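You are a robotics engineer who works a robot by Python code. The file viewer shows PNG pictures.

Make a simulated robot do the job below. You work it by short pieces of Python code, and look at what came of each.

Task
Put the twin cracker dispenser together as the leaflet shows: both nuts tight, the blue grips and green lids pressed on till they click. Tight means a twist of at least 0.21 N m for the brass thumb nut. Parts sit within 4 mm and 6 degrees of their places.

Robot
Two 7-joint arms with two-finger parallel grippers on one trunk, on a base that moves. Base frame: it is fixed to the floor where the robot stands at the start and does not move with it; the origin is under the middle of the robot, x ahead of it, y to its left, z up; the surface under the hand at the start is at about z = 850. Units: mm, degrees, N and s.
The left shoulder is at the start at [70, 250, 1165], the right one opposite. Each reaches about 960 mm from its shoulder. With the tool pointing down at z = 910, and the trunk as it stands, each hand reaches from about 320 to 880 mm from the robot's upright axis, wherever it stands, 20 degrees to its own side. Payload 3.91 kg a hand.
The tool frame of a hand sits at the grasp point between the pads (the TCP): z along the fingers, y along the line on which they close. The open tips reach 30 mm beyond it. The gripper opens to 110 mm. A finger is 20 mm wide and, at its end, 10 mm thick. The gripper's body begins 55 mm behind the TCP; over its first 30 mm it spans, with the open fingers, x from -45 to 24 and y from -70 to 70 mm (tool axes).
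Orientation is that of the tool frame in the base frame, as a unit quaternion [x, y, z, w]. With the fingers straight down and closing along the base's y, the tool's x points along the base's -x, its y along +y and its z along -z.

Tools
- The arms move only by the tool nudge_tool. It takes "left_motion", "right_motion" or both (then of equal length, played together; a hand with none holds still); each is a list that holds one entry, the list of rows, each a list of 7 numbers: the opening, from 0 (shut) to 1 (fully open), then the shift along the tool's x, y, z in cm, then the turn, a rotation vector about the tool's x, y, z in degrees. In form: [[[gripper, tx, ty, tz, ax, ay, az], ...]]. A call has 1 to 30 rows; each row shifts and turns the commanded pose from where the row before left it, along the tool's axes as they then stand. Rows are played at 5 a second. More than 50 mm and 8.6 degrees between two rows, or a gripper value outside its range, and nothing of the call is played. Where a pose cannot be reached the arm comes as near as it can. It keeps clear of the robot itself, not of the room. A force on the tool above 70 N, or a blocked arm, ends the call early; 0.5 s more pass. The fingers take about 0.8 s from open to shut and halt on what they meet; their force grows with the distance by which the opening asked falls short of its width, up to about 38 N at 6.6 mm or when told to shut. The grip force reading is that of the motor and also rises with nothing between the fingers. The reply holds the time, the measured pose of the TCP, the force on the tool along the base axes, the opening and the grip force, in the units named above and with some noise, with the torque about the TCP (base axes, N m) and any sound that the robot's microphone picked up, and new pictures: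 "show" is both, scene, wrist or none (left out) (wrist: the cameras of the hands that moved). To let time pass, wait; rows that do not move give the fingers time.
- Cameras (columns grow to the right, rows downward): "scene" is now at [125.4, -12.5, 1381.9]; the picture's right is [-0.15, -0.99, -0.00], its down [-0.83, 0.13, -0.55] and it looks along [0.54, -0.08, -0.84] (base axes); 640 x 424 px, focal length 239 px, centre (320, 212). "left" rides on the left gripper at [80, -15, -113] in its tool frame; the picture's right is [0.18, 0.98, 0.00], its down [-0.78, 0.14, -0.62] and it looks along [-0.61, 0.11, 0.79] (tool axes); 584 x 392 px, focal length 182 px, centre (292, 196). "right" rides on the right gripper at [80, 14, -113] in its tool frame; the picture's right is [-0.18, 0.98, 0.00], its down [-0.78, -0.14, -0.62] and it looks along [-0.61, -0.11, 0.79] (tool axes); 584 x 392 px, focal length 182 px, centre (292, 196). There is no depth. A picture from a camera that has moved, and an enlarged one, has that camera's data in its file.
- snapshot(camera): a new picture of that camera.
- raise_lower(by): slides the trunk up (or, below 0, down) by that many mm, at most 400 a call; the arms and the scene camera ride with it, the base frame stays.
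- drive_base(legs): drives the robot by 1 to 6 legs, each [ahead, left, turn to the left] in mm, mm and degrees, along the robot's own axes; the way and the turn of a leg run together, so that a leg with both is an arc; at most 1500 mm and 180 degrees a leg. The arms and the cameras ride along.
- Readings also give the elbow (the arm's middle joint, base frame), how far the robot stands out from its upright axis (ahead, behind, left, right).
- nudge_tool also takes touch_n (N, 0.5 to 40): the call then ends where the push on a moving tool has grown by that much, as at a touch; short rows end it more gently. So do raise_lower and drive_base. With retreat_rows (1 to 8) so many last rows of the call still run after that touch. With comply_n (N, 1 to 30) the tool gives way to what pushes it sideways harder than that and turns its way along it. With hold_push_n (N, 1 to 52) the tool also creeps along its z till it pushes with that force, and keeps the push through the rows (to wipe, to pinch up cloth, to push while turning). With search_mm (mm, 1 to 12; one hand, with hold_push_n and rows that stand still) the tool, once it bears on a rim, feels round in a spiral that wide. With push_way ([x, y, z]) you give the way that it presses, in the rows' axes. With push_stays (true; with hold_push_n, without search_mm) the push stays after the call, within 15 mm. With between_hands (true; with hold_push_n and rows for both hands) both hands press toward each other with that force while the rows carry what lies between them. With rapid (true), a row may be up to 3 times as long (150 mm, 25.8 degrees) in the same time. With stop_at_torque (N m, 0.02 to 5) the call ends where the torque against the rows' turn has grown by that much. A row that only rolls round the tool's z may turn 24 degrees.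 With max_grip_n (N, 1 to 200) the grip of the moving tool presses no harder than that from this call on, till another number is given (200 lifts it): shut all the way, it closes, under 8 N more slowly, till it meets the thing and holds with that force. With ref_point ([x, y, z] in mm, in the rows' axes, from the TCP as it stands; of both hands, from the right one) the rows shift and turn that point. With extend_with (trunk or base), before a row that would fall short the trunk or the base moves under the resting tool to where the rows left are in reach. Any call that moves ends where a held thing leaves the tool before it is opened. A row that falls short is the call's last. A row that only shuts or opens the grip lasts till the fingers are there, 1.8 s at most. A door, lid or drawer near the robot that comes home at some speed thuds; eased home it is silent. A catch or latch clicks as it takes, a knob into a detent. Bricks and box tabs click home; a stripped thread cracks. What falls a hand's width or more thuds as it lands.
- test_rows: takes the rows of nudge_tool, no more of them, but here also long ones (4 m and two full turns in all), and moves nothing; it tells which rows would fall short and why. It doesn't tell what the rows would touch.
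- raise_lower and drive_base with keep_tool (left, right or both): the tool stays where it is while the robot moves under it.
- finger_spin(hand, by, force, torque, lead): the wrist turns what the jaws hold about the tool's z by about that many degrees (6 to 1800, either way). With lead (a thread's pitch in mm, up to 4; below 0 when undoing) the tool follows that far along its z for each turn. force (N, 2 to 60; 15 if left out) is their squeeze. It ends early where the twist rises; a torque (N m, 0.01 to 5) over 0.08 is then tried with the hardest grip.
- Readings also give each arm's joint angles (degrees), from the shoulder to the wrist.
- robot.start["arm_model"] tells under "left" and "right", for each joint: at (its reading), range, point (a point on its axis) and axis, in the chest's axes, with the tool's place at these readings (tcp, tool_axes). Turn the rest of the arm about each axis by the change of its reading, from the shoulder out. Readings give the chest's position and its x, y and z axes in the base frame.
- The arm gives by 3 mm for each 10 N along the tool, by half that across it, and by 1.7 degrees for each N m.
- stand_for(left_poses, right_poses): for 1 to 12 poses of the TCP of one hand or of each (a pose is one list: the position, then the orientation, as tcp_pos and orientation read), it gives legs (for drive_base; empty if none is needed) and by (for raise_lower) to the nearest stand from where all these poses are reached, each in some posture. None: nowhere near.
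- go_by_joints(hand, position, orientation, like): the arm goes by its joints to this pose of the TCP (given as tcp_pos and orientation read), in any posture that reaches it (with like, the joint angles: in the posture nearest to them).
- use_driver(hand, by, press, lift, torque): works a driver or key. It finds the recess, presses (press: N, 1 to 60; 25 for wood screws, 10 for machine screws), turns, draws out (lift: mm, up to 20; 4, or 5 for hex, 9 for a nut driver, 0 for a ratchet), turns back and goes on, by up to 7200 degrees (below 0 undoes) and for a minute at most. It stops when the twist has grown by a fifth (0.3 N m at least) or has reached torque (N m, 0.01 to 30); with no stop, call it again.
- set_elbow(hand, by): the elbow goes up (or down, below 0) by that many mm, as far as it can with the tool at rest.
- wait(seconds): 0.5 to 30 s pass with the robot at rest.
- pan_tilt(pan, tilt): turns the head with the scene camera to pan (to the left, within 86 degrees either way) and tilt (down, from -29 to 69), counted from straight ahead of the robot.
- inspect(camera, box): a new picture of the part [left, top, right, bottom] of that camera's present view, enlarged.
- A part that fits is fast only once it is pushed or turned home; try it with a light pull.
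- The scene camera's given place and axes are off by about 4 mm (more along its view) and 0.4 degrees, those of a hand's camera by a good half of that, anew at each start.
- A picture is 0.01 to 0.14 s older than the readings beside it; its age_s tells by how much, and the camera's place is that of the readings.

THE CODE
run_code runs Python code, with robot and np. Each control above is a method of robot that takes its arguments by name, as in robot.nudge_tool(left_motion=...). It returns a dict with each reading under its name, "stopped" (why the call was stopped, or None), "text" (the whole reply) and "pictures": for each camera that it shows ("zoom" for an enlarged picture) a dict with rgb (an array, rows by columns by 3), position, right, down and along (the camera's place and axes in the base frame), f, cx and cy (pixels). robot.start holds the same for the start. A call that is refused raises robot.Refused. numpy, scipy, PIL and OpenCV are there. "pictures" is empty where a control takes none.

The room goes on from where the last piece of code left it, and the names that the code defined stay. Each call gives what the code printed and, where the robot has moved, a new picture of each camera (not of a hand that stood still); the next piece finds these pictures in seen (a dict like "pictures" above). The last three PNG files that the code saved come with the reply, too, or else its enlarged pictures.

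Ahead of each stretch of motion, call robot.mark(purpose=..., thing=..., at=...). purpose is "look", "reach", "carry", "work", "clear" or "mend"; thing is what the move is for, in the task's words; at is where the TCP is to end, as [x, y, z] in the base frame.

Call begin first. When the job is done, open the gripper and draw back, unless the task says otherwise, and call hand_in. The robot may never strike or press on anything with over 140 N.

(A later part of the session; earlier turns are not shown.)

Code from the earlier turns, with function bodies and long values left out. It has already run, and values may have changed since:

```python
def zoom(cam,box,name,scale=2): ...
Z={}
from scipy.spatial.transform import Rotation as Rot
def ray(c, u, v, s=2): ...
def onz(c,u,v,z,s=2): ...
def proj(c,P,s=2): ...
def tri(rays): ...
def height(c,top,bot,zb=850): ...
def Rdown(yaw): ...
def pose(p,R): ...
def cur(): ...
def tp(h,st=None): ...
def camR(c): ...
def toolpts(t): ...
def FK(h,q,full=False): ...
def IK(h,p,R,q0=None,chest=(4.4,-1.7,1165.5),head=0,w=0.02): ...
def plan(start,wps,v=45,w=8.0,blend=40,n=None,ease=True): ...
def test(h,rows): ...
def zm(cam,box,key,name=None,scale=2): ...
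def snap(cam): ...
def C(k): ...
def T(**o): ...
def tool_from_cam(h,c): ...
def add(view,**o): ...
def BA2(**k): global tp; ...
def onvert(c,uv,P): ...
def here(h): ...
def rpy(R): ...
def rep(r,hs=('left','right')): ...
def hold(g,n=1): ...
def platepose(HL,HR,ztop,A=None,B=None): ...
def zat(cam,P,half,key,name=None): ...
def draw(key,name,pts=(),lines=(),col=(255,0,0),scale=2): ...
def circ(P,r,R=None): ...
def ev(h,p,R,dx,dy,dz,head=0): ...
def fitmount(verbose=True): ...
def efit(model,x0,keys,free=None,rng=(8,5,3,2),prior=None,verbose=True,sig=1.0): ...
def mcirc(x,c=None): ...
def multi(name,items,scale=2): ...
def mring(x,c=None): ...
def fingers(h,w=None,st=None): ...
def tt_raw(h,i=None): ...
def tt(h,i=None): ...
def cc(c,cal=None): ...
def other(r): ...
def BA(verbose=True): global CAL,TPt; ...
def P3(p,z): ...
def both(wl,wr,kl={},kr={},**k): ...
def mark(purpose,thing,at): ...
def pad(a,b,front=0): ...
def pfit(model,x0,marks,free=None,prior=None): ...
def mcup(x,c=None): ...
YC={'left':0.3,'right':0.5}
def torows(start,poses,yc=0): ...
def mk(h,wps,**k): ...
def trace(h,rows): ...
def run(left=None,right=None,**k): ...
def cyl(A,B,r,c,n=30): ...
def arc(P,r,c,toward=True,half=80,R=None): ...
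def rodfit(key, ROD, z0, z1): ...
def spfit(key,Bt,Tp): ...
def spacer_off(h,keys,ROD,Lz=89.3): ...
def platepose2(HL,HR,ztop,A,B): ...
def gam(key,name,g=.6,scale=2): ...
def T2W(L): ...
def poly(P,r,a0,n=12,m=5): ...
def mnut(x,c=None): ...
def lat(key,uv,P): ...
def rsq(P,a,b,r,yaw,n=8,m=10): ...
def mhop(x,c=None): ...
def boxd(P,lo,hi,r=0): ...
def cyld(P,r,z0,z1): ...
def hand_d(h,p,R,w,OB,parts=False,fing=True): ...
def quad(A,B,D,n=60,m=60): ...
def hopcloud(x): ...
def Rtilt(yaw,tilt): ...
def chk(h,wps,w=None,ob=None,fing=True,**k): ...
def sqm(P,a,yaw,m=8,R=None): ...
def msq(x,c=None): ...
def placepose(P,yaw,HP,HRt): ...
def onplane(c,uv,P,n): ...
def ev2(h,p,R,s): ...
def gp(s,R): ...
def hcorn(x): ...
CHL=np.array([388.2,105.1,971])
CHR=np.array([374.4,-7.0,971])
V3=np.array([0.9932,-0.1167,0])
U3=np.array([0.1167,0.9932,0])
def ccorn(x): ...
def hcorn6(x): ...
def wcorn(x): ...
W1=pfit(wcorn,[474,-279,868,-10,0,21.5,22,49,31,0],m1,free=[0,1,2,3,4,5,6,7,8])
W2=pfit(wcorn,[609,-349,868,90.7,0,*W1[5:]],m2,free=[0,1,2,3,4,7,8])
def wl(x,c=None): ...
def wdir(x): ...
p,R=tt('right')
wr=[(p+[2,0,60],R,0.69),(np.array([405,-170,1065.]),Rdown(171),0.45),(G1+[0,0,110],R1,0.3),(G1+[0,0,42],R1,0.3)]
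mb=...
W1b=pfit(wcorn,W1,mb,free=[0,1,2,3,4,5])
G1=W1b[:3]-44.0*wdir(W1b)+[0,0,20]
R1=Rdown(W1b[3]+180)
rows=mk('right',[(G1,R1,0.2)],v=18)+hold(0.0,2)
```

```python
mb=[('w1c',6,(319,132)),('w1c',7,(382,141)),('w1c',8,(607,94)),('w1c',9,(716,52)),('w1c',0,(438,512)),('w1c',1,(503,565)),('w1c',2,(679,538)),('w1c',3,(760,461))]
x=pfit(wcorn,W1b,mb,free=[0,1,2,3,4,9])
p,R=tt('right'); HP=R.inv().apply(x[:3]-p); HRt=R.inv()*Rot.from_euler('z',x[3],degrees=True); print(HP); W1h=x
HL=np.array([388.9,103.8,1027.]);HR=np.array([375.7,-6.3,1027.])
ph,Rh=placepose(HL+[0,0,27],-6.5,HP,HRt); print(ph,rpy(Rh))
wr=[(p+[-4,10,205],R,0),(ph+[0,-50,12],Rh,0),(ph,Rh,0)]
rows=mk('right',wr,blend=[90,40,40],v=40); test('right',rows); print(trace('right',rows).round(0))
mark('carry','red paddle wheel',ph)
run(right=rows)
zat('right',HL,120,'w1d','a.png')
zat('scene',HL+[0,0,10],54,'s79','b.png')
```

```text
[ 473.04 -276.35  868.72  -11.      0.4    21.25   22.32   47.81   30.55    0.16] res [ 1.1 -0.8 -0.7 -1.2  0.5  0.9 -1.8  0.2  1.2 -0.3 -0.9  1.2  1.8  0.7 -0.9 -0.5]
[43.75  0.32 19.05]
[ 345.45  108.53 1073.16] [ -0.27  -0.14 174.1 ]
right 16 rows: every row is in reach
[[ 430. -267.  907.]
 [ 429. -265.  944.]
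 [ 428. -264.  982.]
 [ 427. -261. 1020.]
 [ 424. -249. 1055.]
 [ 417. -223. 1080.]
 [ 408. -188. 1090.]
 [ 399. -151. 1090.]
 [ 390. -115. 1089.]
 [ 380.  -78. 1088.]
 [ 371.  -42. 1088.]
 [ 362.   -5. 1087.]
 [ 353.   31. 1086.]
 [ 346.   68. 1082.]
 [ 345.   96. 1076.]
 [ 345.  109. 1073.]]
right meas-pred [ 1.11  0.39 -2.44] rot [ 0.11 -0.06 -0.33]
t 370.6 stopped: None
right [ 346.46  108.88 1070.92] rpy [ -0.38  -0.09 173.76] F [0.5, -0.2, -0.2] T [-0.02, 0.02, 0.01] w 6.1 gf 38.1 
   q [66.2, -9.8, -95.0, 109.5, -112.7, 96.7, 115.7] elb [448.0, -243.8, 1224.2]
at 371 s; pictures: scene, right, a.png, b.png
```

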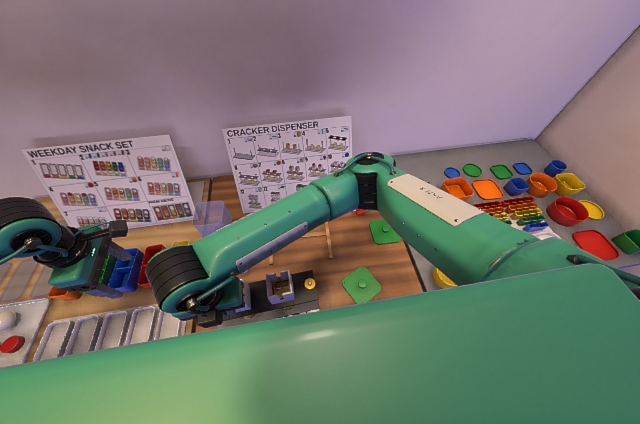

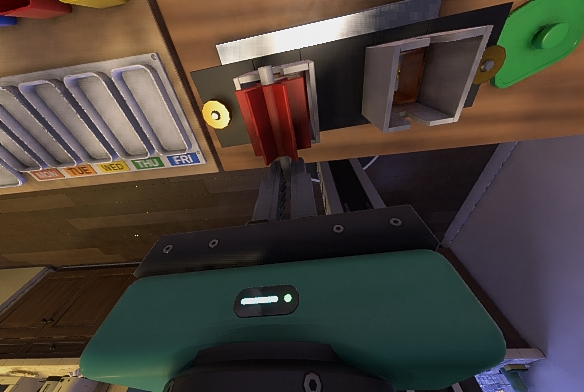

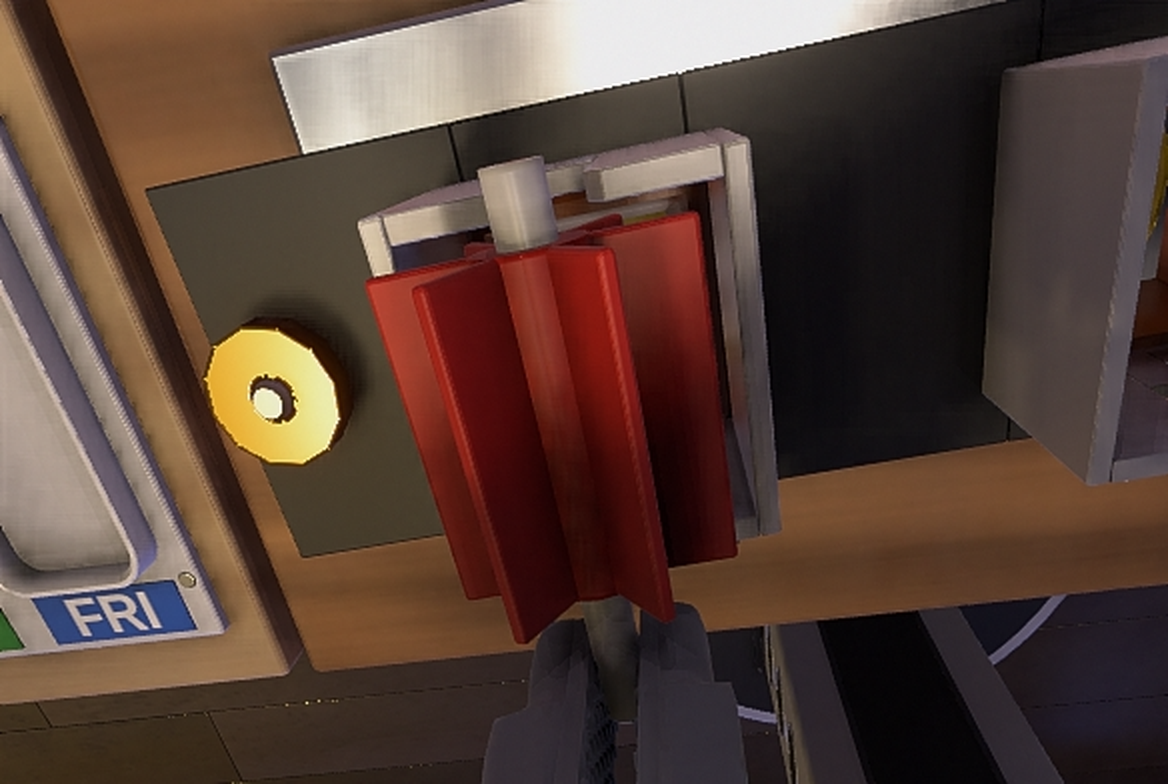

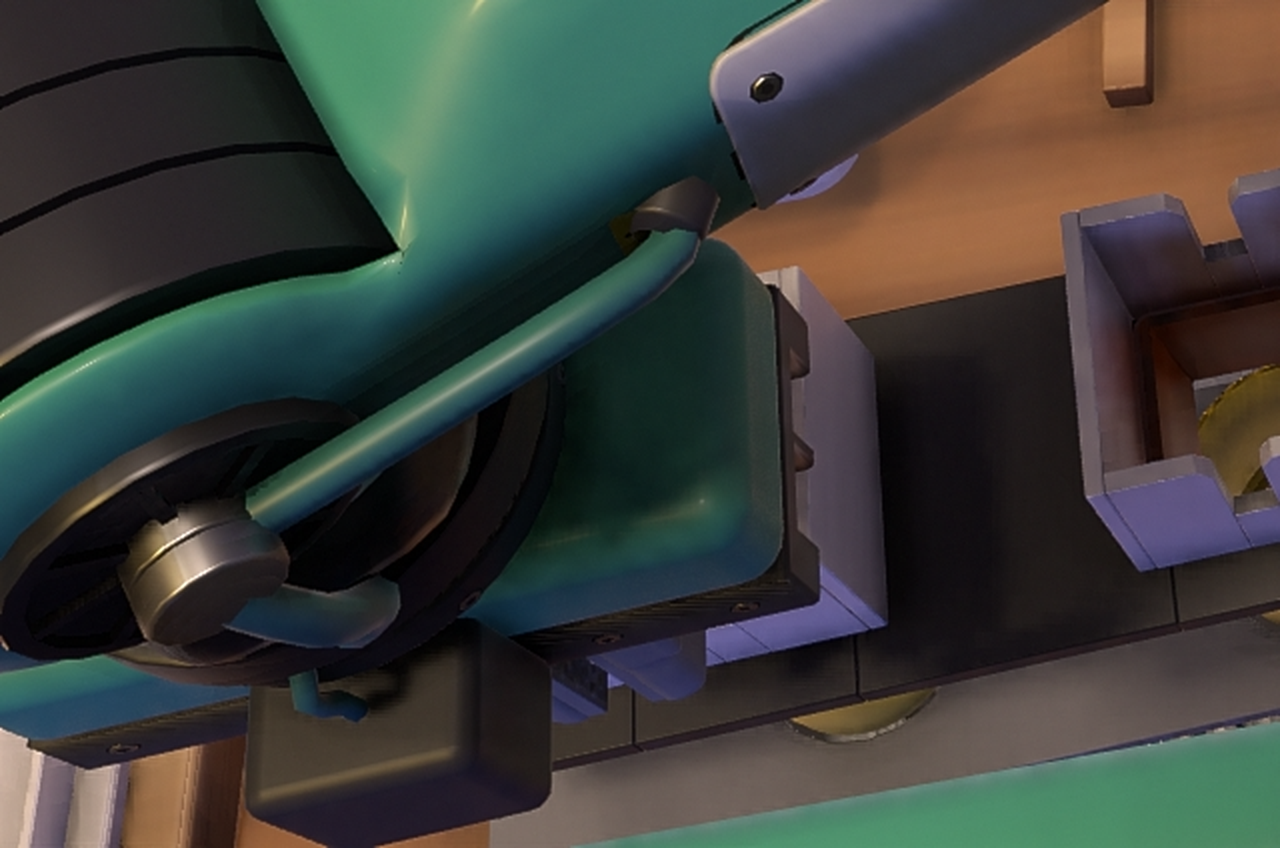

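```python
p,R=tt('right')
x0=W1h.copy(); x0[:3]=p+R.apply(HP); x0[3]=-6.8
xw=pfit(wcorn,x0,[('w1d',6,(368,283)),('w1d',7,(422,291)),('w1d',8,(607,249)),('w1d',9,(697,215)),('w1d',0,(469,598)),('w1d',1,(522,641)),('w1d',2,(669,618)),('w1d',3,(736,554))],free=[0,1,2,3,4,9])
xh=pfit(hcorn,[*HL,-6.5,28.8,62,25.2],[('w1d',2,(358,221)),('w1d',3,(749,137)),('w1d',0,(779,531))],free=[0,1,2,3])
print(x0[:3],xh[:3]-xw[:3], (xh[:3]-xw[:3])@V3,(xh[:3]-xw[:3])@U3)
```

```text
[ 389.81  104.23 1051.12   -6.55    0.77   21.25   22.32   47.81   30.55    0.18] res [ 1.4 -0.5 -1.5 -2.1  0.6  1.6 -1.4  0.1  0.7 -0.3  0.3  1.2  1.4  0.5 -1.1 -0.5]
[ 388.9   102.78 1027.43   -6.64   28.8    62.     25.2 ] res [-0.1 -0.6 -0.7  0.6  0.9  0. ]
[ 389.91  103.94 1051.8 ] [ -0.91  -1.45 -23.69] -0.7378402810439741 -1.543679987253223
at 371 s; pictures: none, as the robot has not moved
```

```python
p,R=tt('right')
d=np.array([-0.9,-1.45,0])-0.4*V3
p1=p+d+[0,0,-5]; p2=p+d+[0,0,-58.5]
mark('carry','red paddle wheel',p2)
rows=mk('right',[(p1,R,0),(p2,R,0)],v=5,blend=2)
run(right=rows,touch_n=3)
zat('right',HL+[0,0,-20],130,'w1e','a.png')
print(p2)
```

```text
right meas-pred [1.45 1.   2.68] rot [-0.05 -0.01 -0.02]
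t 374.0 stopped: stopped in row 14 (right hand): the force on the tool changed by as much as was asked; the commanded pose now lies on the row's line, as far along as the tool got
right [ 346.62  108.48 1015.1 ] rpy [ -0.34  -0.07 173.75] F [1.1, 0.7, 0.0] T [0.0, 0.01, -0.02] w 6.1 gf 37.9 
   q [62.8, -8.8, -100.3, 106.2, -117.6, 91.9, 113.7] elb [438.0, -252.0, 1200.4]
[ 345.17  107.48 1012.42]
at 374 s; pictures: scene, right, a.png
```

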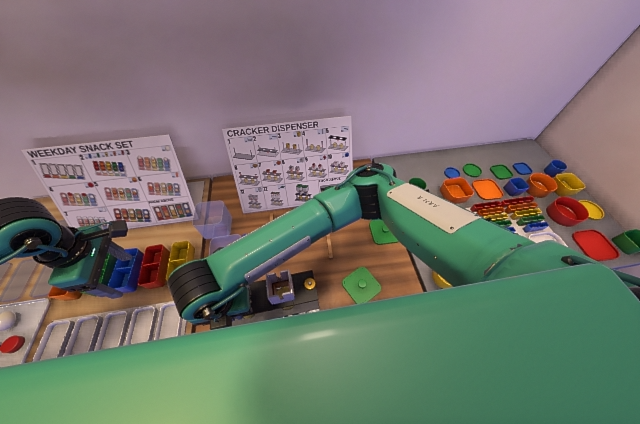

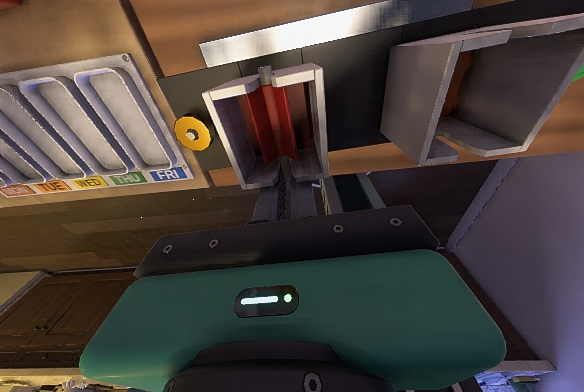

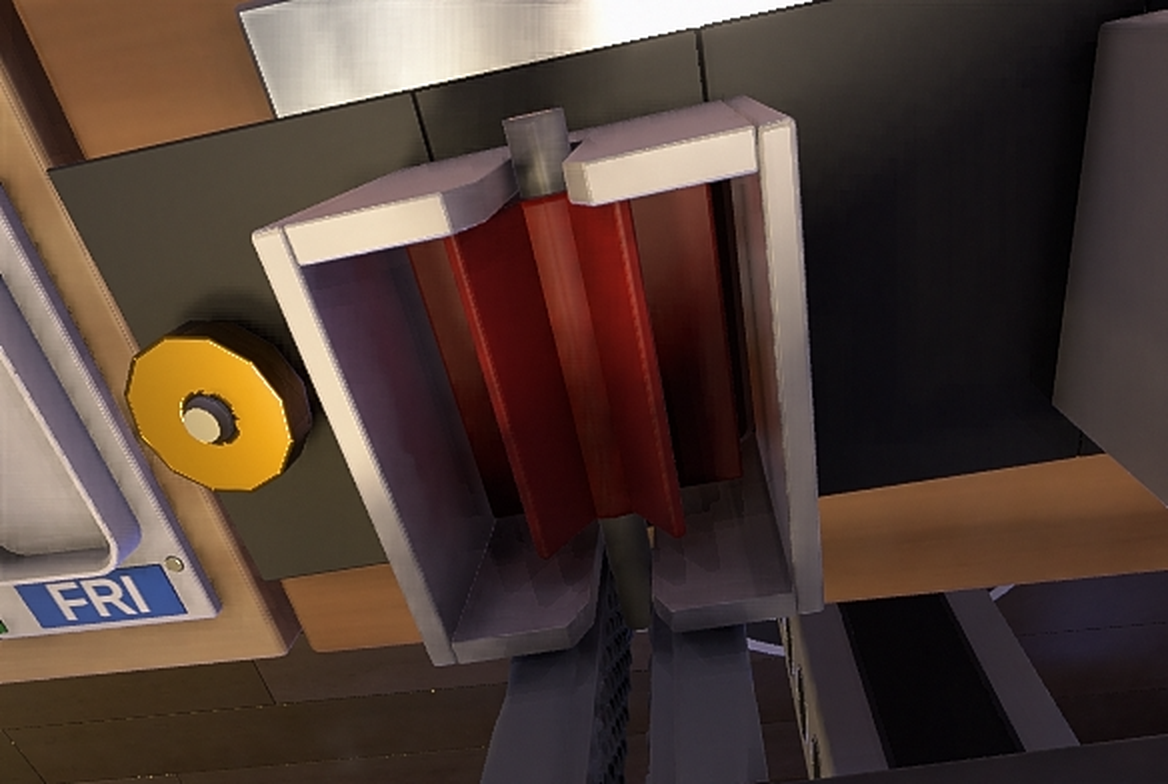

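```python
p,R=tt('right')
G2=W2[:3]-44*wdir(W2)+[0,0,20]; R2=Rdown(W2[3]+180)
wr=[(p-5*V3+[0,0,66],R,0.25),(np.array([440,-110,1090.]),Rdown(215),0.3),(G2+[-6,10,120],Rdown(264),0.3),(G2+[0,0,42],R2,0.3)]
chk('right',wr,blend=[14,70,70,20])
rows=hold(0.25,1)+mk('right',wr,v=45,blend=[14,70,70,20])
print(np.c_[trace('right',rows).round(0),[round(r_[0],2) for r_ in rows]]); test('right',rows)
mark('reach','red paddle wheel',G2+[0,0,42])
run(right=rows)
zat('right',W2[:3],80,'w2b','a.png')
zat('scene',(CHR+CHL)/2+[0,0,30],54,'s80','b.png')
```

```text
min clearance 62.6 at [ 605. -391.  931.] {'leaf1': (62.6, 'fing')}
[[ 347.    108.   1015.      0.25]
 [ 345.    109.   1036.      0.08]
 [ 343.    106.   1078.      0.24]
 [ 358.     72.   1083.      0.26]
 [ 376.     33.   1084.      0.27]
 [ 393.     -6.   1086.      0.28]
 [ 411.    -45.   1087.      0.29]
 [ 429.    -84.   1087.      0.29]
 [ 448.   -121.   1083.      0.3 ]
 [ 468.   -158.   1075.      0.3 ]
 [ 489.   -194.   1065.      0.3 ]
 [ 510.   -230.   1054.      0.3 ]
 [ 531.   -265.   1044.      0.3 ]
 [ 552.   -301.   1033.      0.3 ]
 [ 573.   -336.   1022.      0.3 ]
 [ 587.   -361.   1009.      0.3 ]
 [ 601.   -384.    977.      0.3 ]
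 [ 604.   -389.    946.      0.3 ]
 [ 605.   -391.    931.      0.3 ]]
right 19 rows: every row is in reach
right meas-pred [-0.15 -1.29  1.68] rot [-0.14 -0.02  0.26]
t 378.6 stopped: None
right [ 604.53 -391.77  932.61] rpy [  0.01  -0.14 -88.76] F [1.1, -0.5, -0.1] T [-0.01, 0.01, -0.01] w 33.4 gf 0.0 
   q [72.0, 43.4, -102.1, 86.1, -102.8, 65.1, -53.7] elb [326.9, -579.8, 1286.3]
at 379 s; pictures: scene, right, a.png, b.png
```

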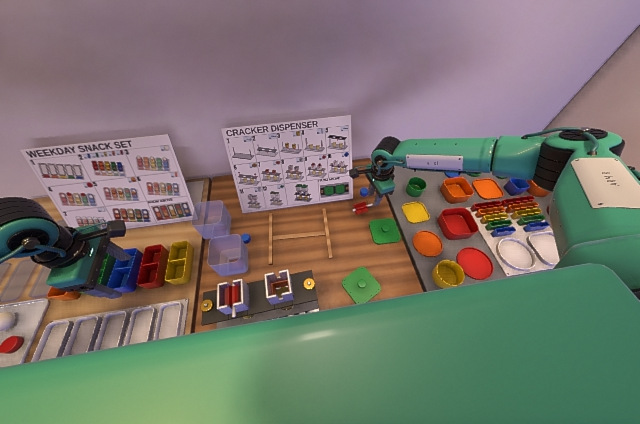

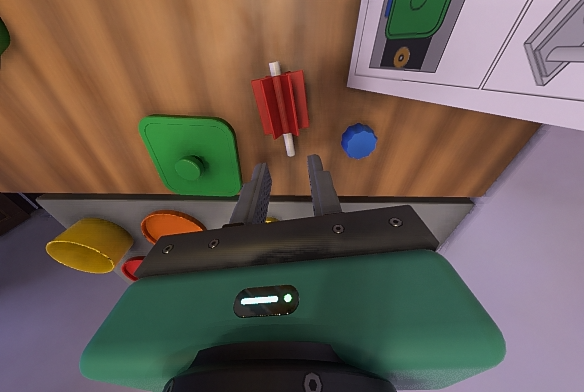

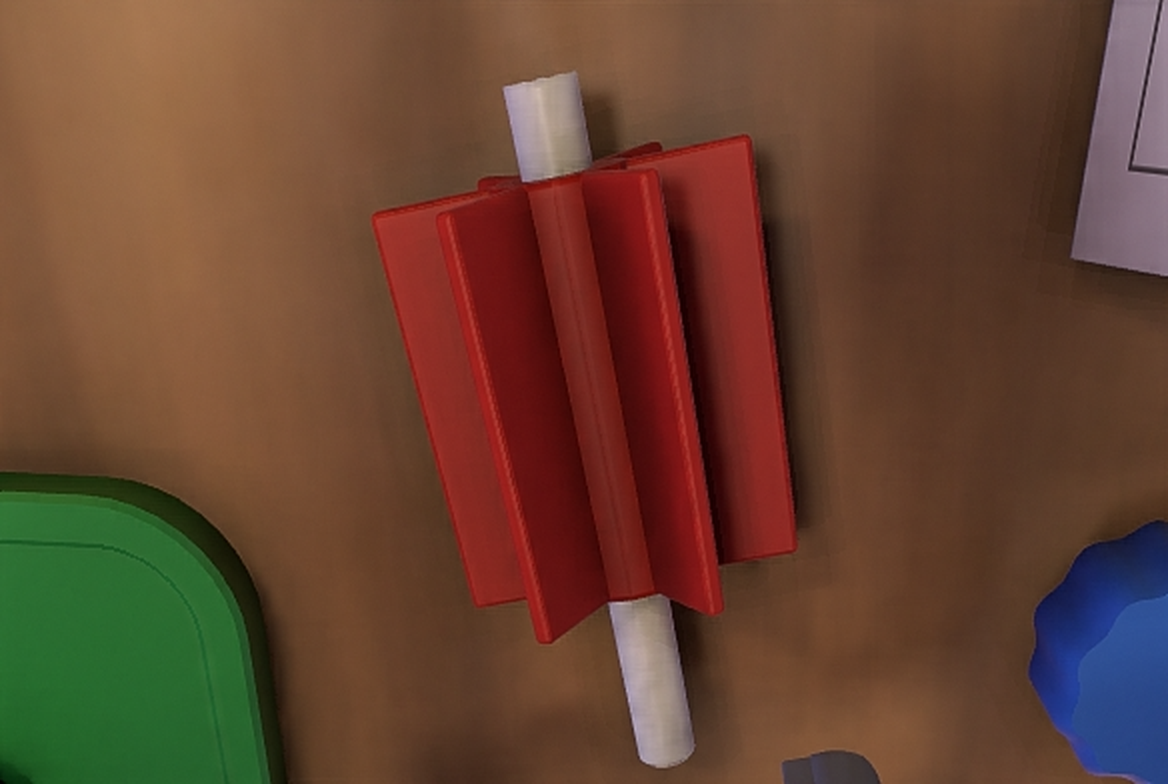

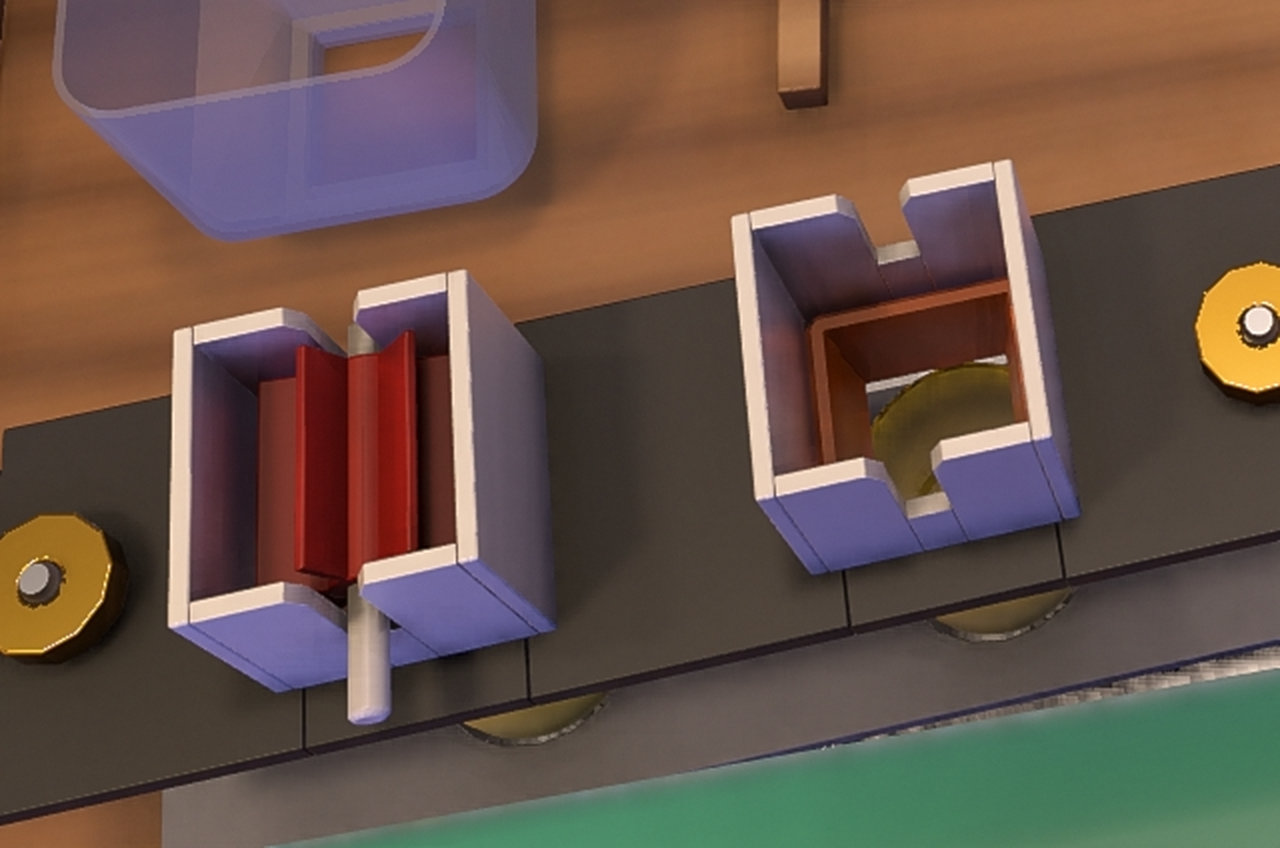

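```python
def rel(h,g,wps,**k):
    p,R=tt(h); s=(p,R,g); return hold(g,1)+torows(s,plan(s,wps,**k),YC[h])
mb=[('w2b',6,(374,216)),('w2b',7,(446,216)),('w2b',8,(651,172)),('w2b',9,(749,138)),('w2b',0,(476,605)),('w2b',1,(543,641)),('w2b',2,(716,611)),('w2b',3,(796,550))]
x0=W2.copy(); x0[5]=21.25
W2b=pfit(wcorn,x0,mb,free=[0,1,2,3,4])
x0=W1h.copy(); x0[:4]=[389,104,994,-6.5]; x0[9]=0
WLs=pfit(wcorn,x0,[('s80',7,(303,348)),('s80',8,(410,332)),('s80',1,(300,571)),('s80',12,(370,717)),('s80',6,(260,381))],free=[0,1,2,3,4])
zat('right',[688,-398,860],40,'g2b','a.png')
zat('right',[497,-392,865],75,'l2b','b.png')
```

```text
[ 605.56 -347.48  866.96   90.7     0.16   21.25   22.32   47.85   30.23    0.  ] res [ 1.  -0.8 -1.7 -1.   0.2  0.6 -0.6  0.3  0.7 -0.7  1.2  0.8  1.3  1.5 -1.9 -0.8]
[392.33 105.69 992.14  -7.2   10.    21.25  22.32  47.81  30.55   0.  ] res [-1.  -1.1  0.9 -0.3  0.2 -1.3 -0.6  0.5  0.6  2.3]
at 379 s; pictures: a.png, b.png
```

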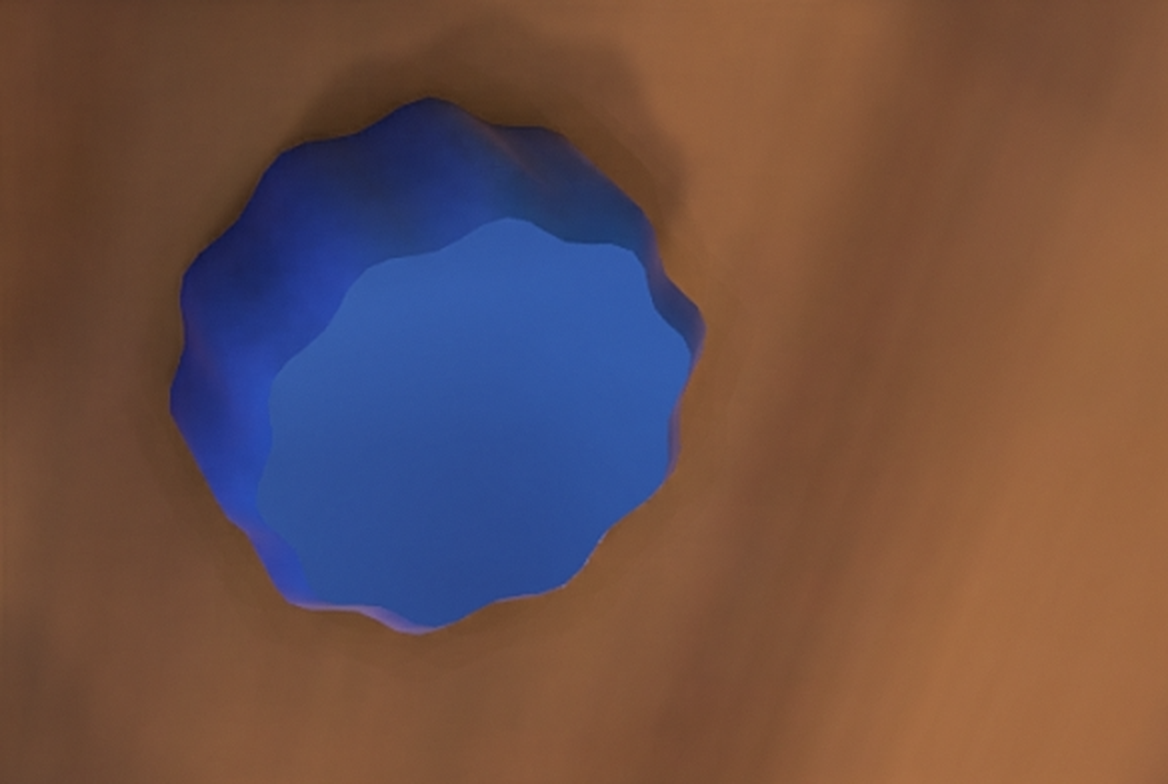

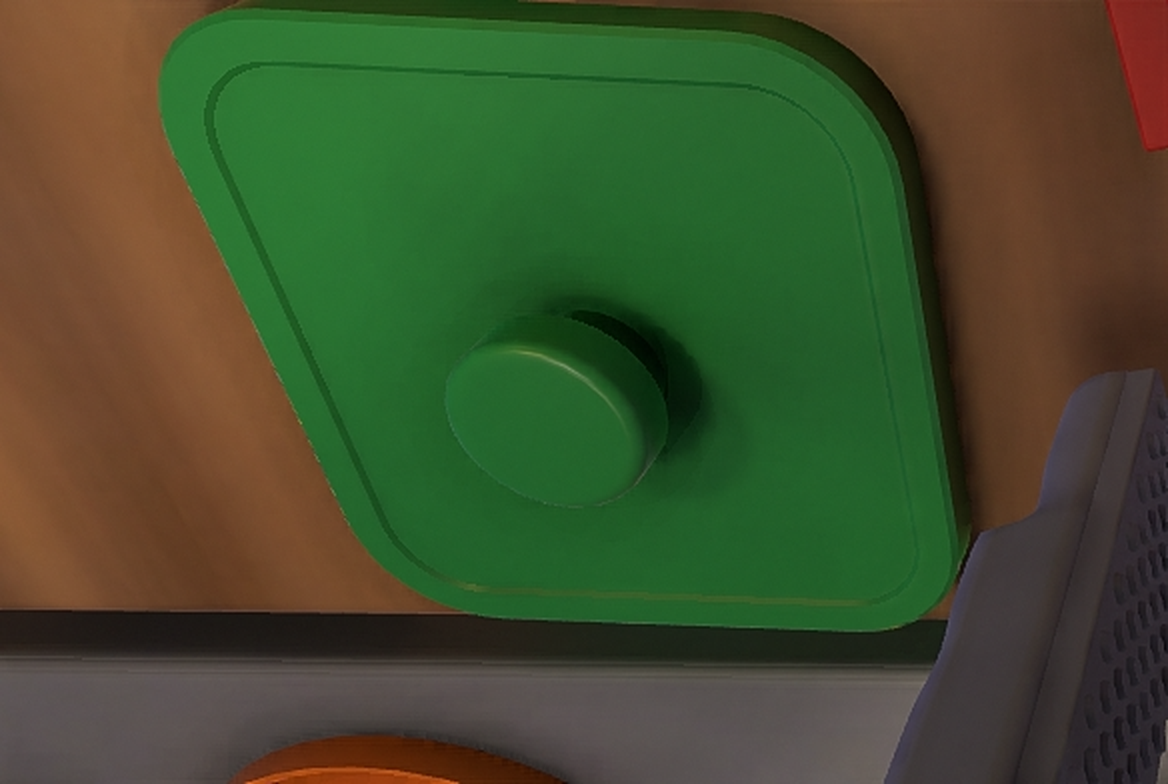

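```python
G2=W2b[:3]-44.3*wdir(W2b)+[0,0,20.5]; R2=Rdown(W2b[3]+180)
mark('reach','red paddle wheel',G2)
rows=mk('right',[(G2,R2,0.2)],v=18)+hold(0.0,2)
run(right=rows,max_grip_n=35)
zat('right',W2b[:3]+2*wdir(W2b),110,'w2c','a.png')
```

```text
right meas-pred [1.13 0.32 2.42] rot [-0.37  0.13  0.11]
t 380.3 stopped: None
right [ 606.84 -391.57  889.04] rpy [ -0.13  -0.37 -89.19] F [-0.3, 0.7, -0.1] T [0.0, 0.02, 0.02] w 6.4 gf 38.0 
   q [68.3, 40.7, -102.5, 80.9, -104.0, 61.7, -54.5] elb [332.1, -566.1, 1261.0]
at 380 s; pictures: scene, right, a.png
```

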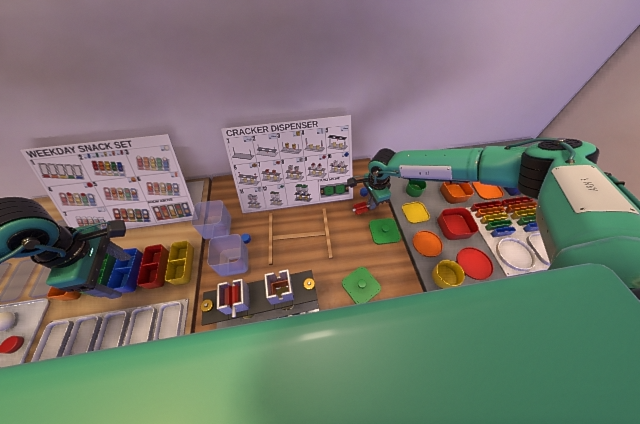

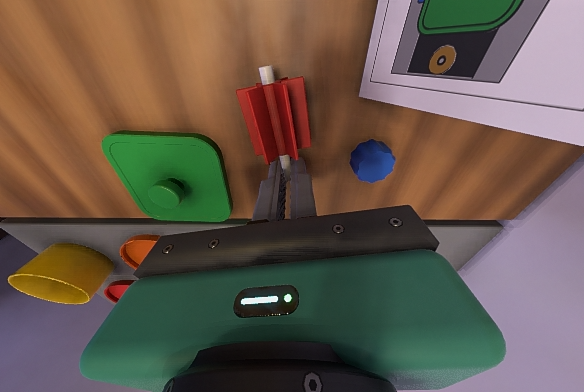

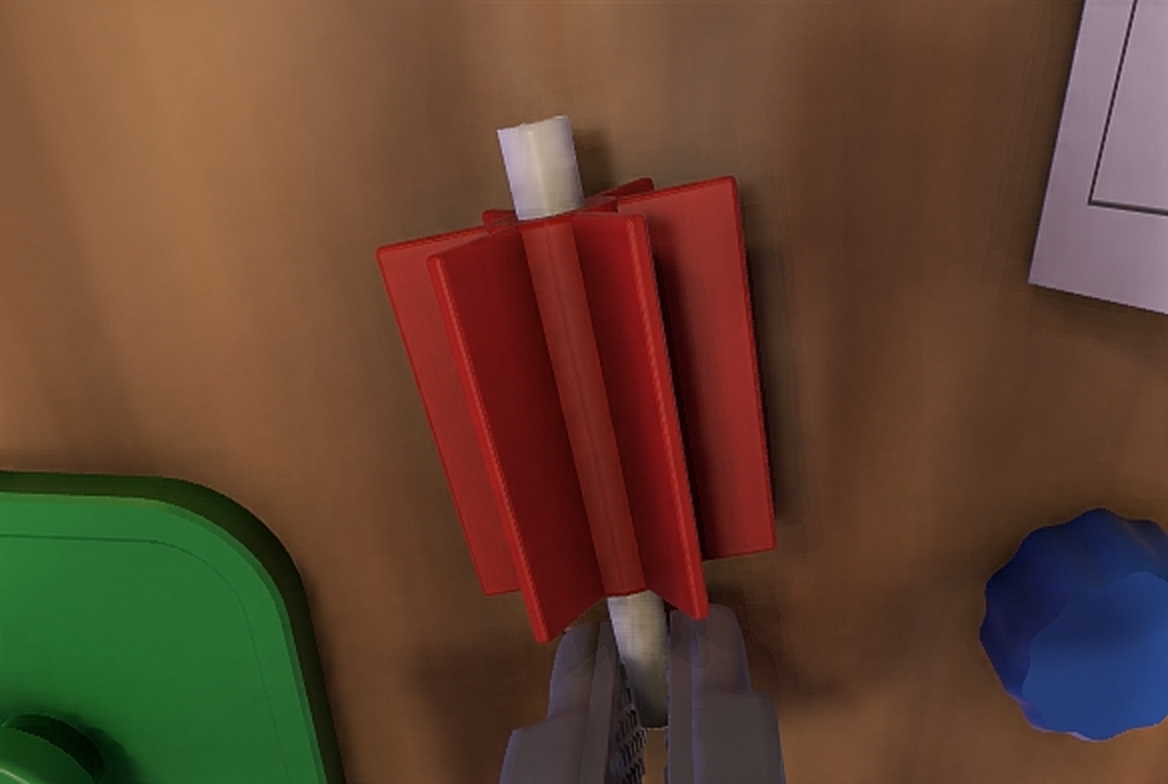

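```python
mb=[('w2c',6,(378,251)),('w2c',7,(435,259)),('w2c',8,(636,217)),('w2c',9,(735,180)),('w2c',0,(485,594)),('w2c',1,(542,640)),('w2c',2,(701,616)),('w2c',3,(774,548))]
x=pfit(wcorn,W2b,mb,free=[0,1,2,3,4,9])
p,R=tt('right'); HP=R.inv().apply(x[:3]-p); HRt=R.inv()*Rot.from_euler('z',x[3],degrees=True); print(HP); W2h=x
ph,Rh=placepose(HR+[0,0,28],-6.7,HP,HRt); print(ph,rpy(Rh))
wr=[(p+[-8,0,90],R,0),(np.array([470,-240,1075.]),Rdown(222),0),(ph+[15,-40,14],Rh,0),(ph,Rh,0)]
chk('right',wr,blend=[50,90,30,40])
rows=mk('right',wr,blend=[50,90,30,40],v=42); test('right',rows); print(trace('right',rows).round(0))
mark('carry','red paddle wheel',ph)
run(right=rows)
zat('right',HR,120,'w2d','a.png')
zat('scene',HR+[0,0,10],54,'s81','b.png')
```

```text
[ 606.34 -347.95  867.78   90.16    0.11   21.25   22.32   47.85   30.23    0.47] res [ 1.5 -0.6 -0.8 -1.4  0.6  0.8 -2.2  0.   0.6 -0.8 -0.2  1.5  1.3  1.  -0.7 -0.4]
[43.76  0.17 20.98]
[ 332.33   -1.58 1076.26] [ -0.13  -0.37 173.95]
min clearance 52.6 at [ 606. -392.  893.] {'leaf1': (52.6, 'rail')}
right 18 rows: every row is in reach
[[ 605. -392.  909.]
 [ 601. -391.  948.]
 [ 588. -378.  981.]
 [ 576. -364.  996.]
 [ 557. -342. 1010.]
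 [ 537. -319. 1025.]
 [ 517. -295. 1040.]
 [ 497. -271. 1053.]
 [ 477. -245. 1064.]
 [ 458. -217. 1072.]
 [ 438. -188. 1078.]
 [ 419. -157. 1081.]
 [ 400. -126. 1084.]
 [ 380.  -95. 1086.]
 [ 361.  -64. 1088.]
 [ 348.  -40. 1088.]
 [ 337.  -14. 1081.]
 [ 332.   -2. 1076.]]
right meas-pred [1.42 2.51 0.97] rot [ 0.23 -0.14  0.02]
t 384.4 stopped: None
right [ 333.63    0.72 1077.15] rpy [ -0.38  -0.25 173.97] F [-0.7, 0.2, 0.1] T [-0.02, 0.02, 0.03] w 6.4 gf 38.0 
   q [66.8, 5.4, -94.5, 125.9, -112.8, 97.6, 116.3] elb [441.2, -351.5, 1222.6]
at 384 s; pictures: scene, right, a.png, b.png
```

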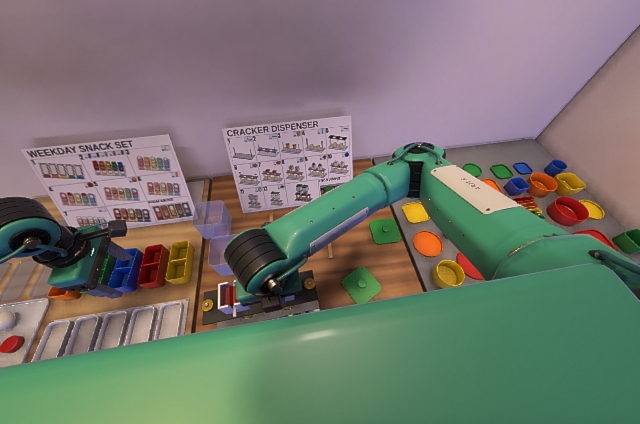

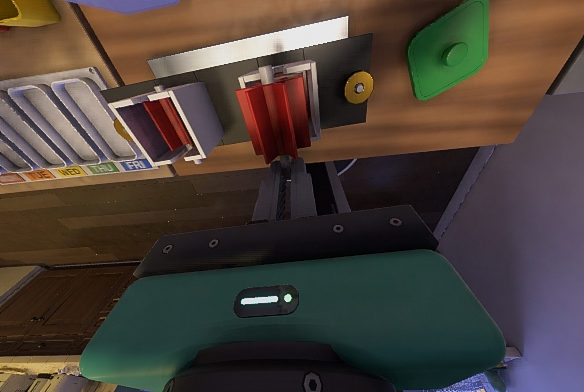

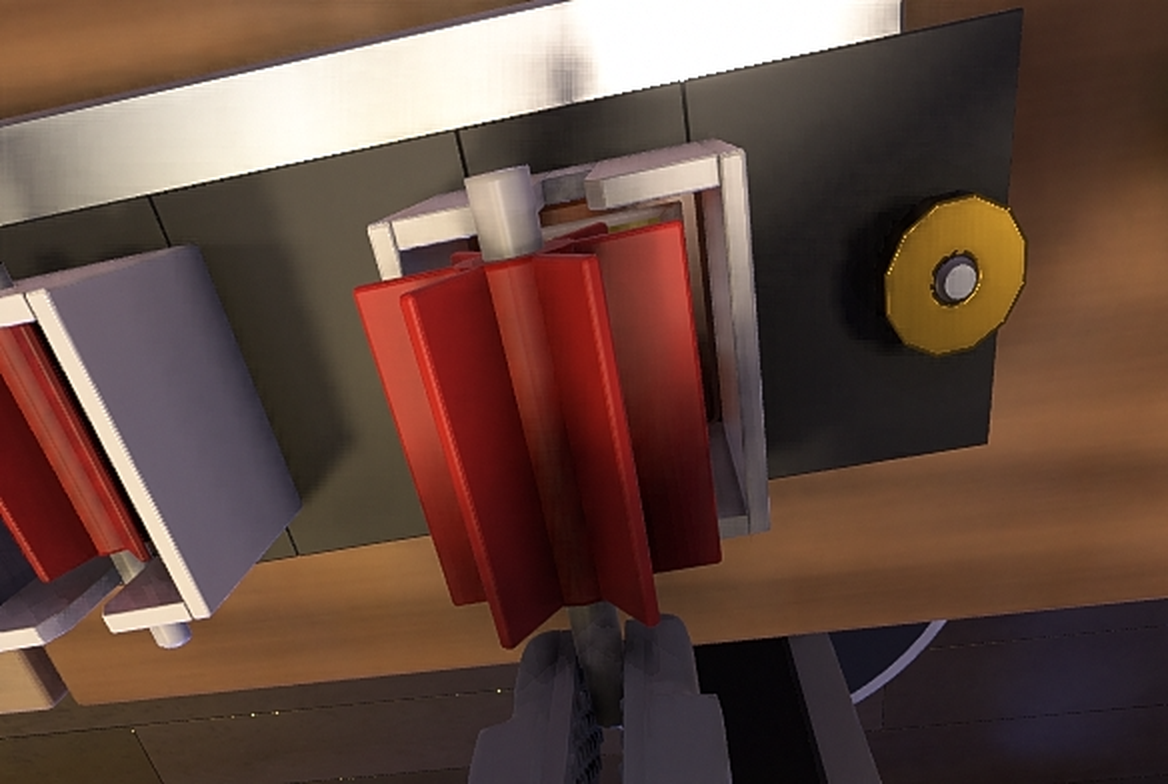

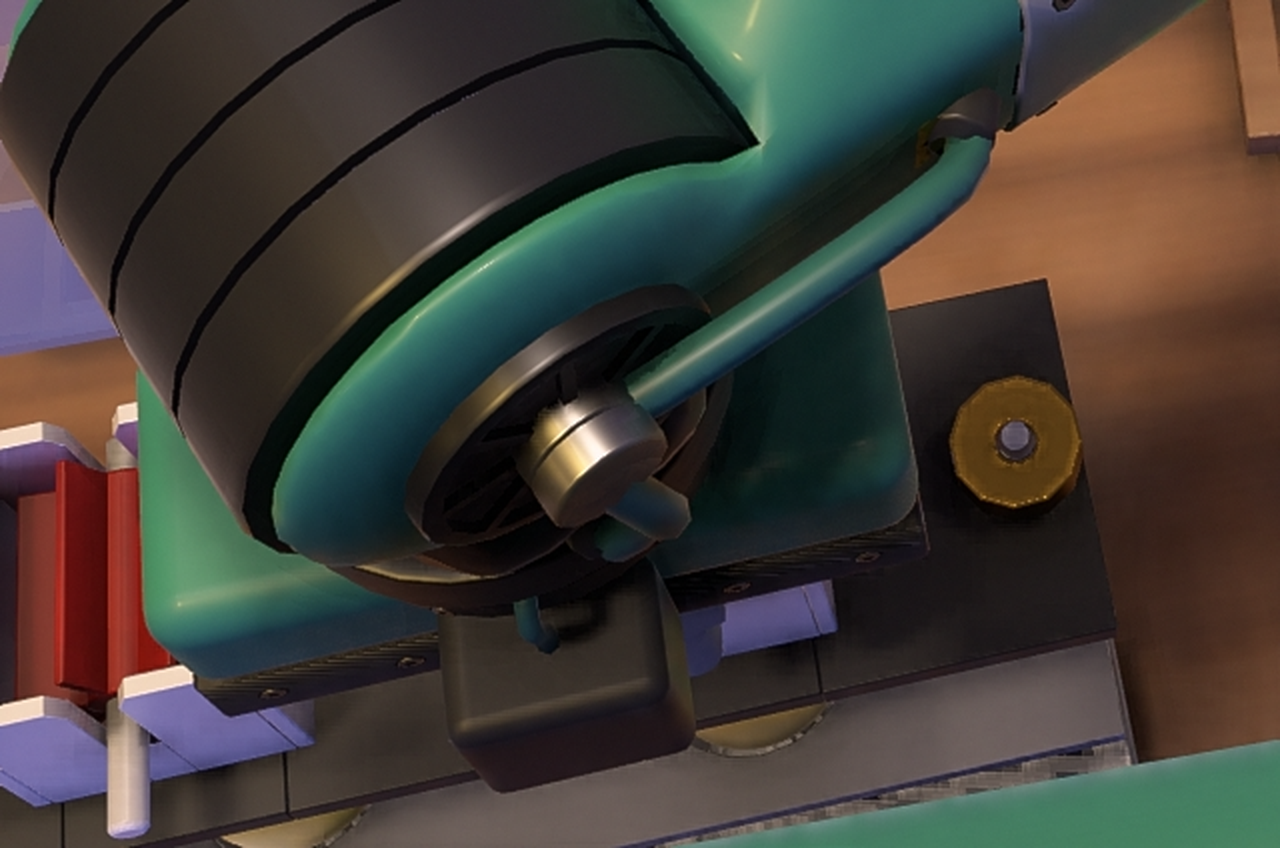

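```python
p,R=tt('right')
x0=W2h.copy(); x0[:3]=p+R.apply(HP); x0[3]=-6.7
xw=pfit(wcorn,x0,[('w2d',6,(355,291)),('w2d',7,(408,298)),('w2d',8,(593,256)),('w2d',9,(682,222)),('w2d',0,(455,604)),('w2d',1,(507,646)),('w2d',2,(654,623)),('w2d',3,(721,560))],free=[0,1,2,3,4,9])
xh=pfit(hcorn,[*HR,-6.7,28.8,62,25.2],[('w2d',2,(367,226)),('w2d',3,(745,149)),('w2d',0,(770,528))],free=[0,1,2,3])
print(x0[:3],xh[:3]-xw[:3], (xh[:3]-xw[:3])@V3,(xh[:3]-xw[:3])@U3)
```

```text
[ 377.25   -3.82 1056.04   -6.33    0.69   21.25   22.32   47.85   30.23    0.23] res [ 1.3 -1.4 -0.9 -2.2 -0.3  1.6 -1.7  0.4  0.9 -0.3  1.2  1.6  1.3  0.9 -1.4 -0.4]
[ 375.42   -7.03 1026.7    -6.75   28.8    62.     25.2 ] res [ 0.8 -0.4 -1.1 -0.4  0.4  1.1]
[ 377.05   -3.9  1055.98] [ -1.83  -3.21 -29.34] -1.445522395681714 -3.398179793203989
at 384 s; pictures: none, as the robot has not moved
```

```python
p,R=tt('right'); R2=Rot.from_euler('z',-0.35,degrees=True)*R
d=np.array([-1.83,-3.21,0])-0.5*V3+0.27*U3
p1=p+d+[0,0,-7]; p2=p+d+[0,0,-64]
mark('carry','red paddle wheel',p2)
rows=mk('right',[(p1,R2,0),(p2,R2,0)],v=5,blend=2)
run(right=rows,touch_n=3)
zat('right',HR+[0,0,-20],130,'w2e','a.png')
print(p2)
```

```text
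right meas-pred [ 0.11 -1.    3.81] rot [ 0.14  0.15 -0.1 ]
t 387.8 stopped: stopped in row 15 (right hand): the force on the tool changed by as much as was asked; the commanded pose now lies on the row's line, as far along as the tool got
right [ 331.45   -3.17 1016.96] rpy [ -0.5   -0.42 173.52] F [0.5, -0.1, 0.2] T [-0.01, 0.0, 0.02] w 6.4 gf 38.3 
   q [62.5, 7.1, -100.6, 122.7, -120.4, 93.1, 114.2] elb [427.3, -363.7, 1195.9]
[ 331.34   -2.16 1013.15]
at 388 s; pictures: scene, right, a.png
```

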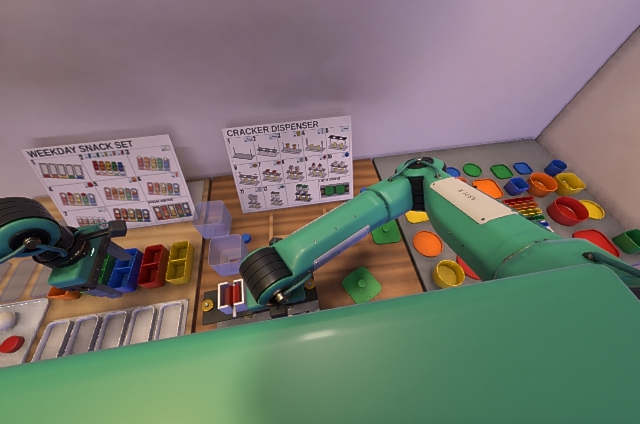

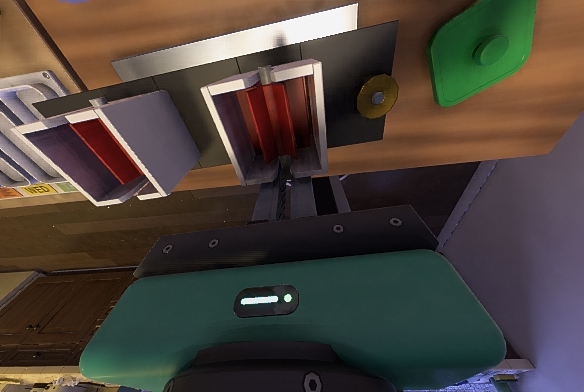

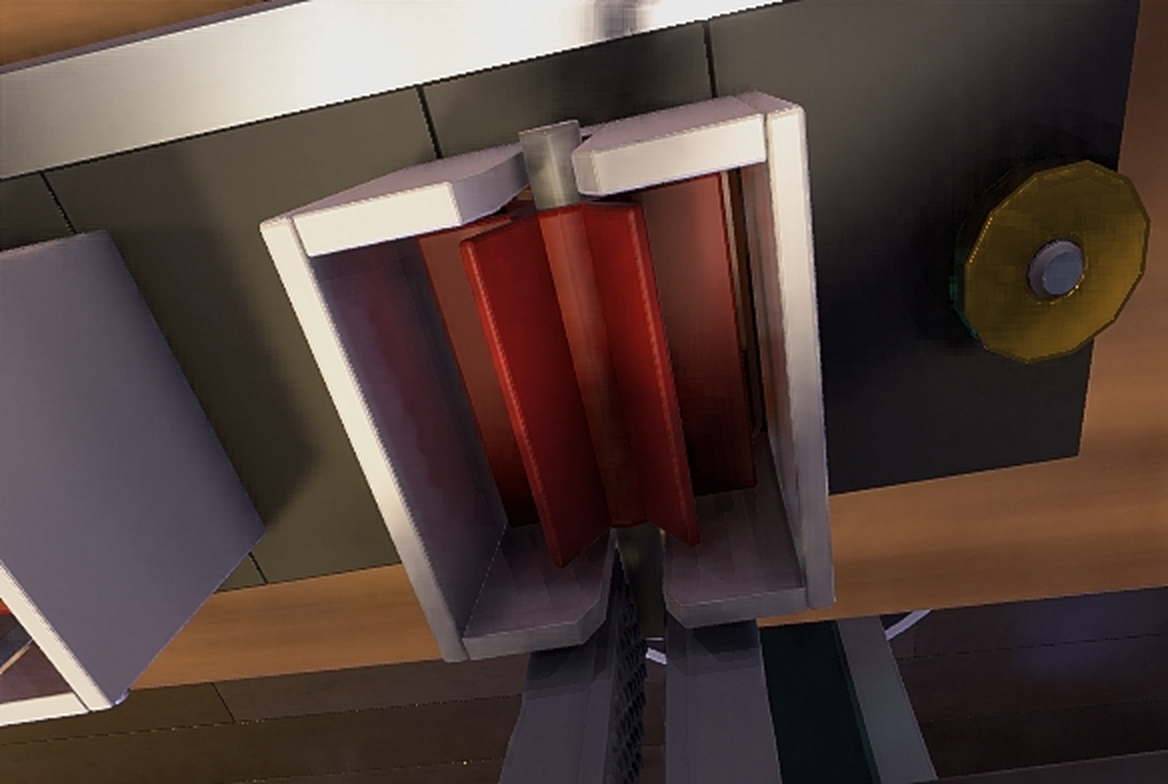

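```python
def gcorn(x):
    # cx,cy,ztop,phase,rtop,rbody,h
    c=[(x[4]*np.cos(np.radians(x[3]+36*k)),x[4]*np.sin(np.radians(x[3]+36*k)),0) for k in range(10)]+[(x[5]*np.cos(np.radians(x[3]+36*k)),x[5]*np.sin(np.radians(x[3]+36*k)),-x[6]) for k in range(10)]
    return [np.array(x[:3])[None]+np.array([q]) for q in c]
tv=[(510,217),(634,250),(691,352),(671,475),(567,586),(430,626),(308,602),(258,503),(273,378),(368,267)]
Q=np.array([onz(C('g2b'),*uv,869) for uv in tv]); c0=Q.mean(0); print(c0,np.linalg.norm(Q-c0,axis=1).round(1),np.degrees(np.arctan2(*(Q-c0)[:,1::-1].T)).round(0))
for uv in [(430,98),(283,152),(183,278),(171,405),(548,128)]:
    q=onz(C('g2b'),*uv,849)-c0; print(np.hypot(*q[:2]).round(1),np.degrees(np.arctan2(q[1],q[0])).round(0))
zat('right',[625,76,860],40,'tmp') if False else None
for k in Z:
    c=C(k); H,W=Z[k]['rgb'].shape[:2]; P=np.array([625,76,865.])
    if (P-c['position'])@c['along']>0:
        u,v=proj(c,P,1)
        if 20<u<W-20 and 20<v<H-20: print(k,Z[k]['cam'],round(c['f']/np.linalg.norm(P-c['position']),2),end='; ')
```

```text
[ 677.17 -395.41  869.  ] [14.5 14.7 14.6 15.  15.  14.6 15.3 14.5 14.6 14.6] [  84.   49.   13.  -21.  -59.  -97. -133. -168.  156.  121.]
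16.3 83.0
16.2 120.0
16.3 159.0
16.4 -167.0
16.4 51.0
mid scene 1.41; left scene 1.28; R1 right 0.9; L1 left 1.05; L2 left 0.91; fLl left 0.86; l10b left 0.68; r15 right 0.9; g1 scene 1.78; l46 left 0.74; h1d right 1.17;
at 388 s; pictures: none, as the robot has not moved
```

```python
mg=[('g2b',(-k)%10,uv) for k,uv in enumerate(tv)]+[('g2b',10,(430,98)),('g2b',11,(283,152)),('g2b',12,(183,278)),('g2b',13,(171,405)),('g2b',19,(548,128))]
G2x=pfit(gcorn,[677,-395,869,84.5,14.7,16.3,20],mg,free=[0,1,3,4,5])
def gl(x,c=None):
    P=np.vstack(gcorn(x)); return [P[list(range(10))+[0]],(P[list(range(10,20))+[10]],(0,255,0))]
G1x=np.array([625,76,869,0,14.7,16.3,20.])
multi('a.png',[(k,gl(G2x)) for k in ('g2b','g2a','s75','h2b','w2c')])
multi('b.png',[(k,gl(G1x)) for k in ('g1','mid','left','L1','R1','r15')])
```

```text
[ 677.19 -395.44  869.     84.82   14.77   16.37   20.  ] res [-1.9 -3.2  0.7 -1.7  2.2  0.9 -6.8  6.4 -1.6 -1.7  5.3  1.8 10.4 -2.9 -3.2  3.5 -2.2  1.6 -1.2 -1.3 -6.3 -0.7 -2.5 -0.2  1.8 -6.9  0.2 -1.2  5.7
  5.6]
at 388 s; pictures: a.png, b.png
```

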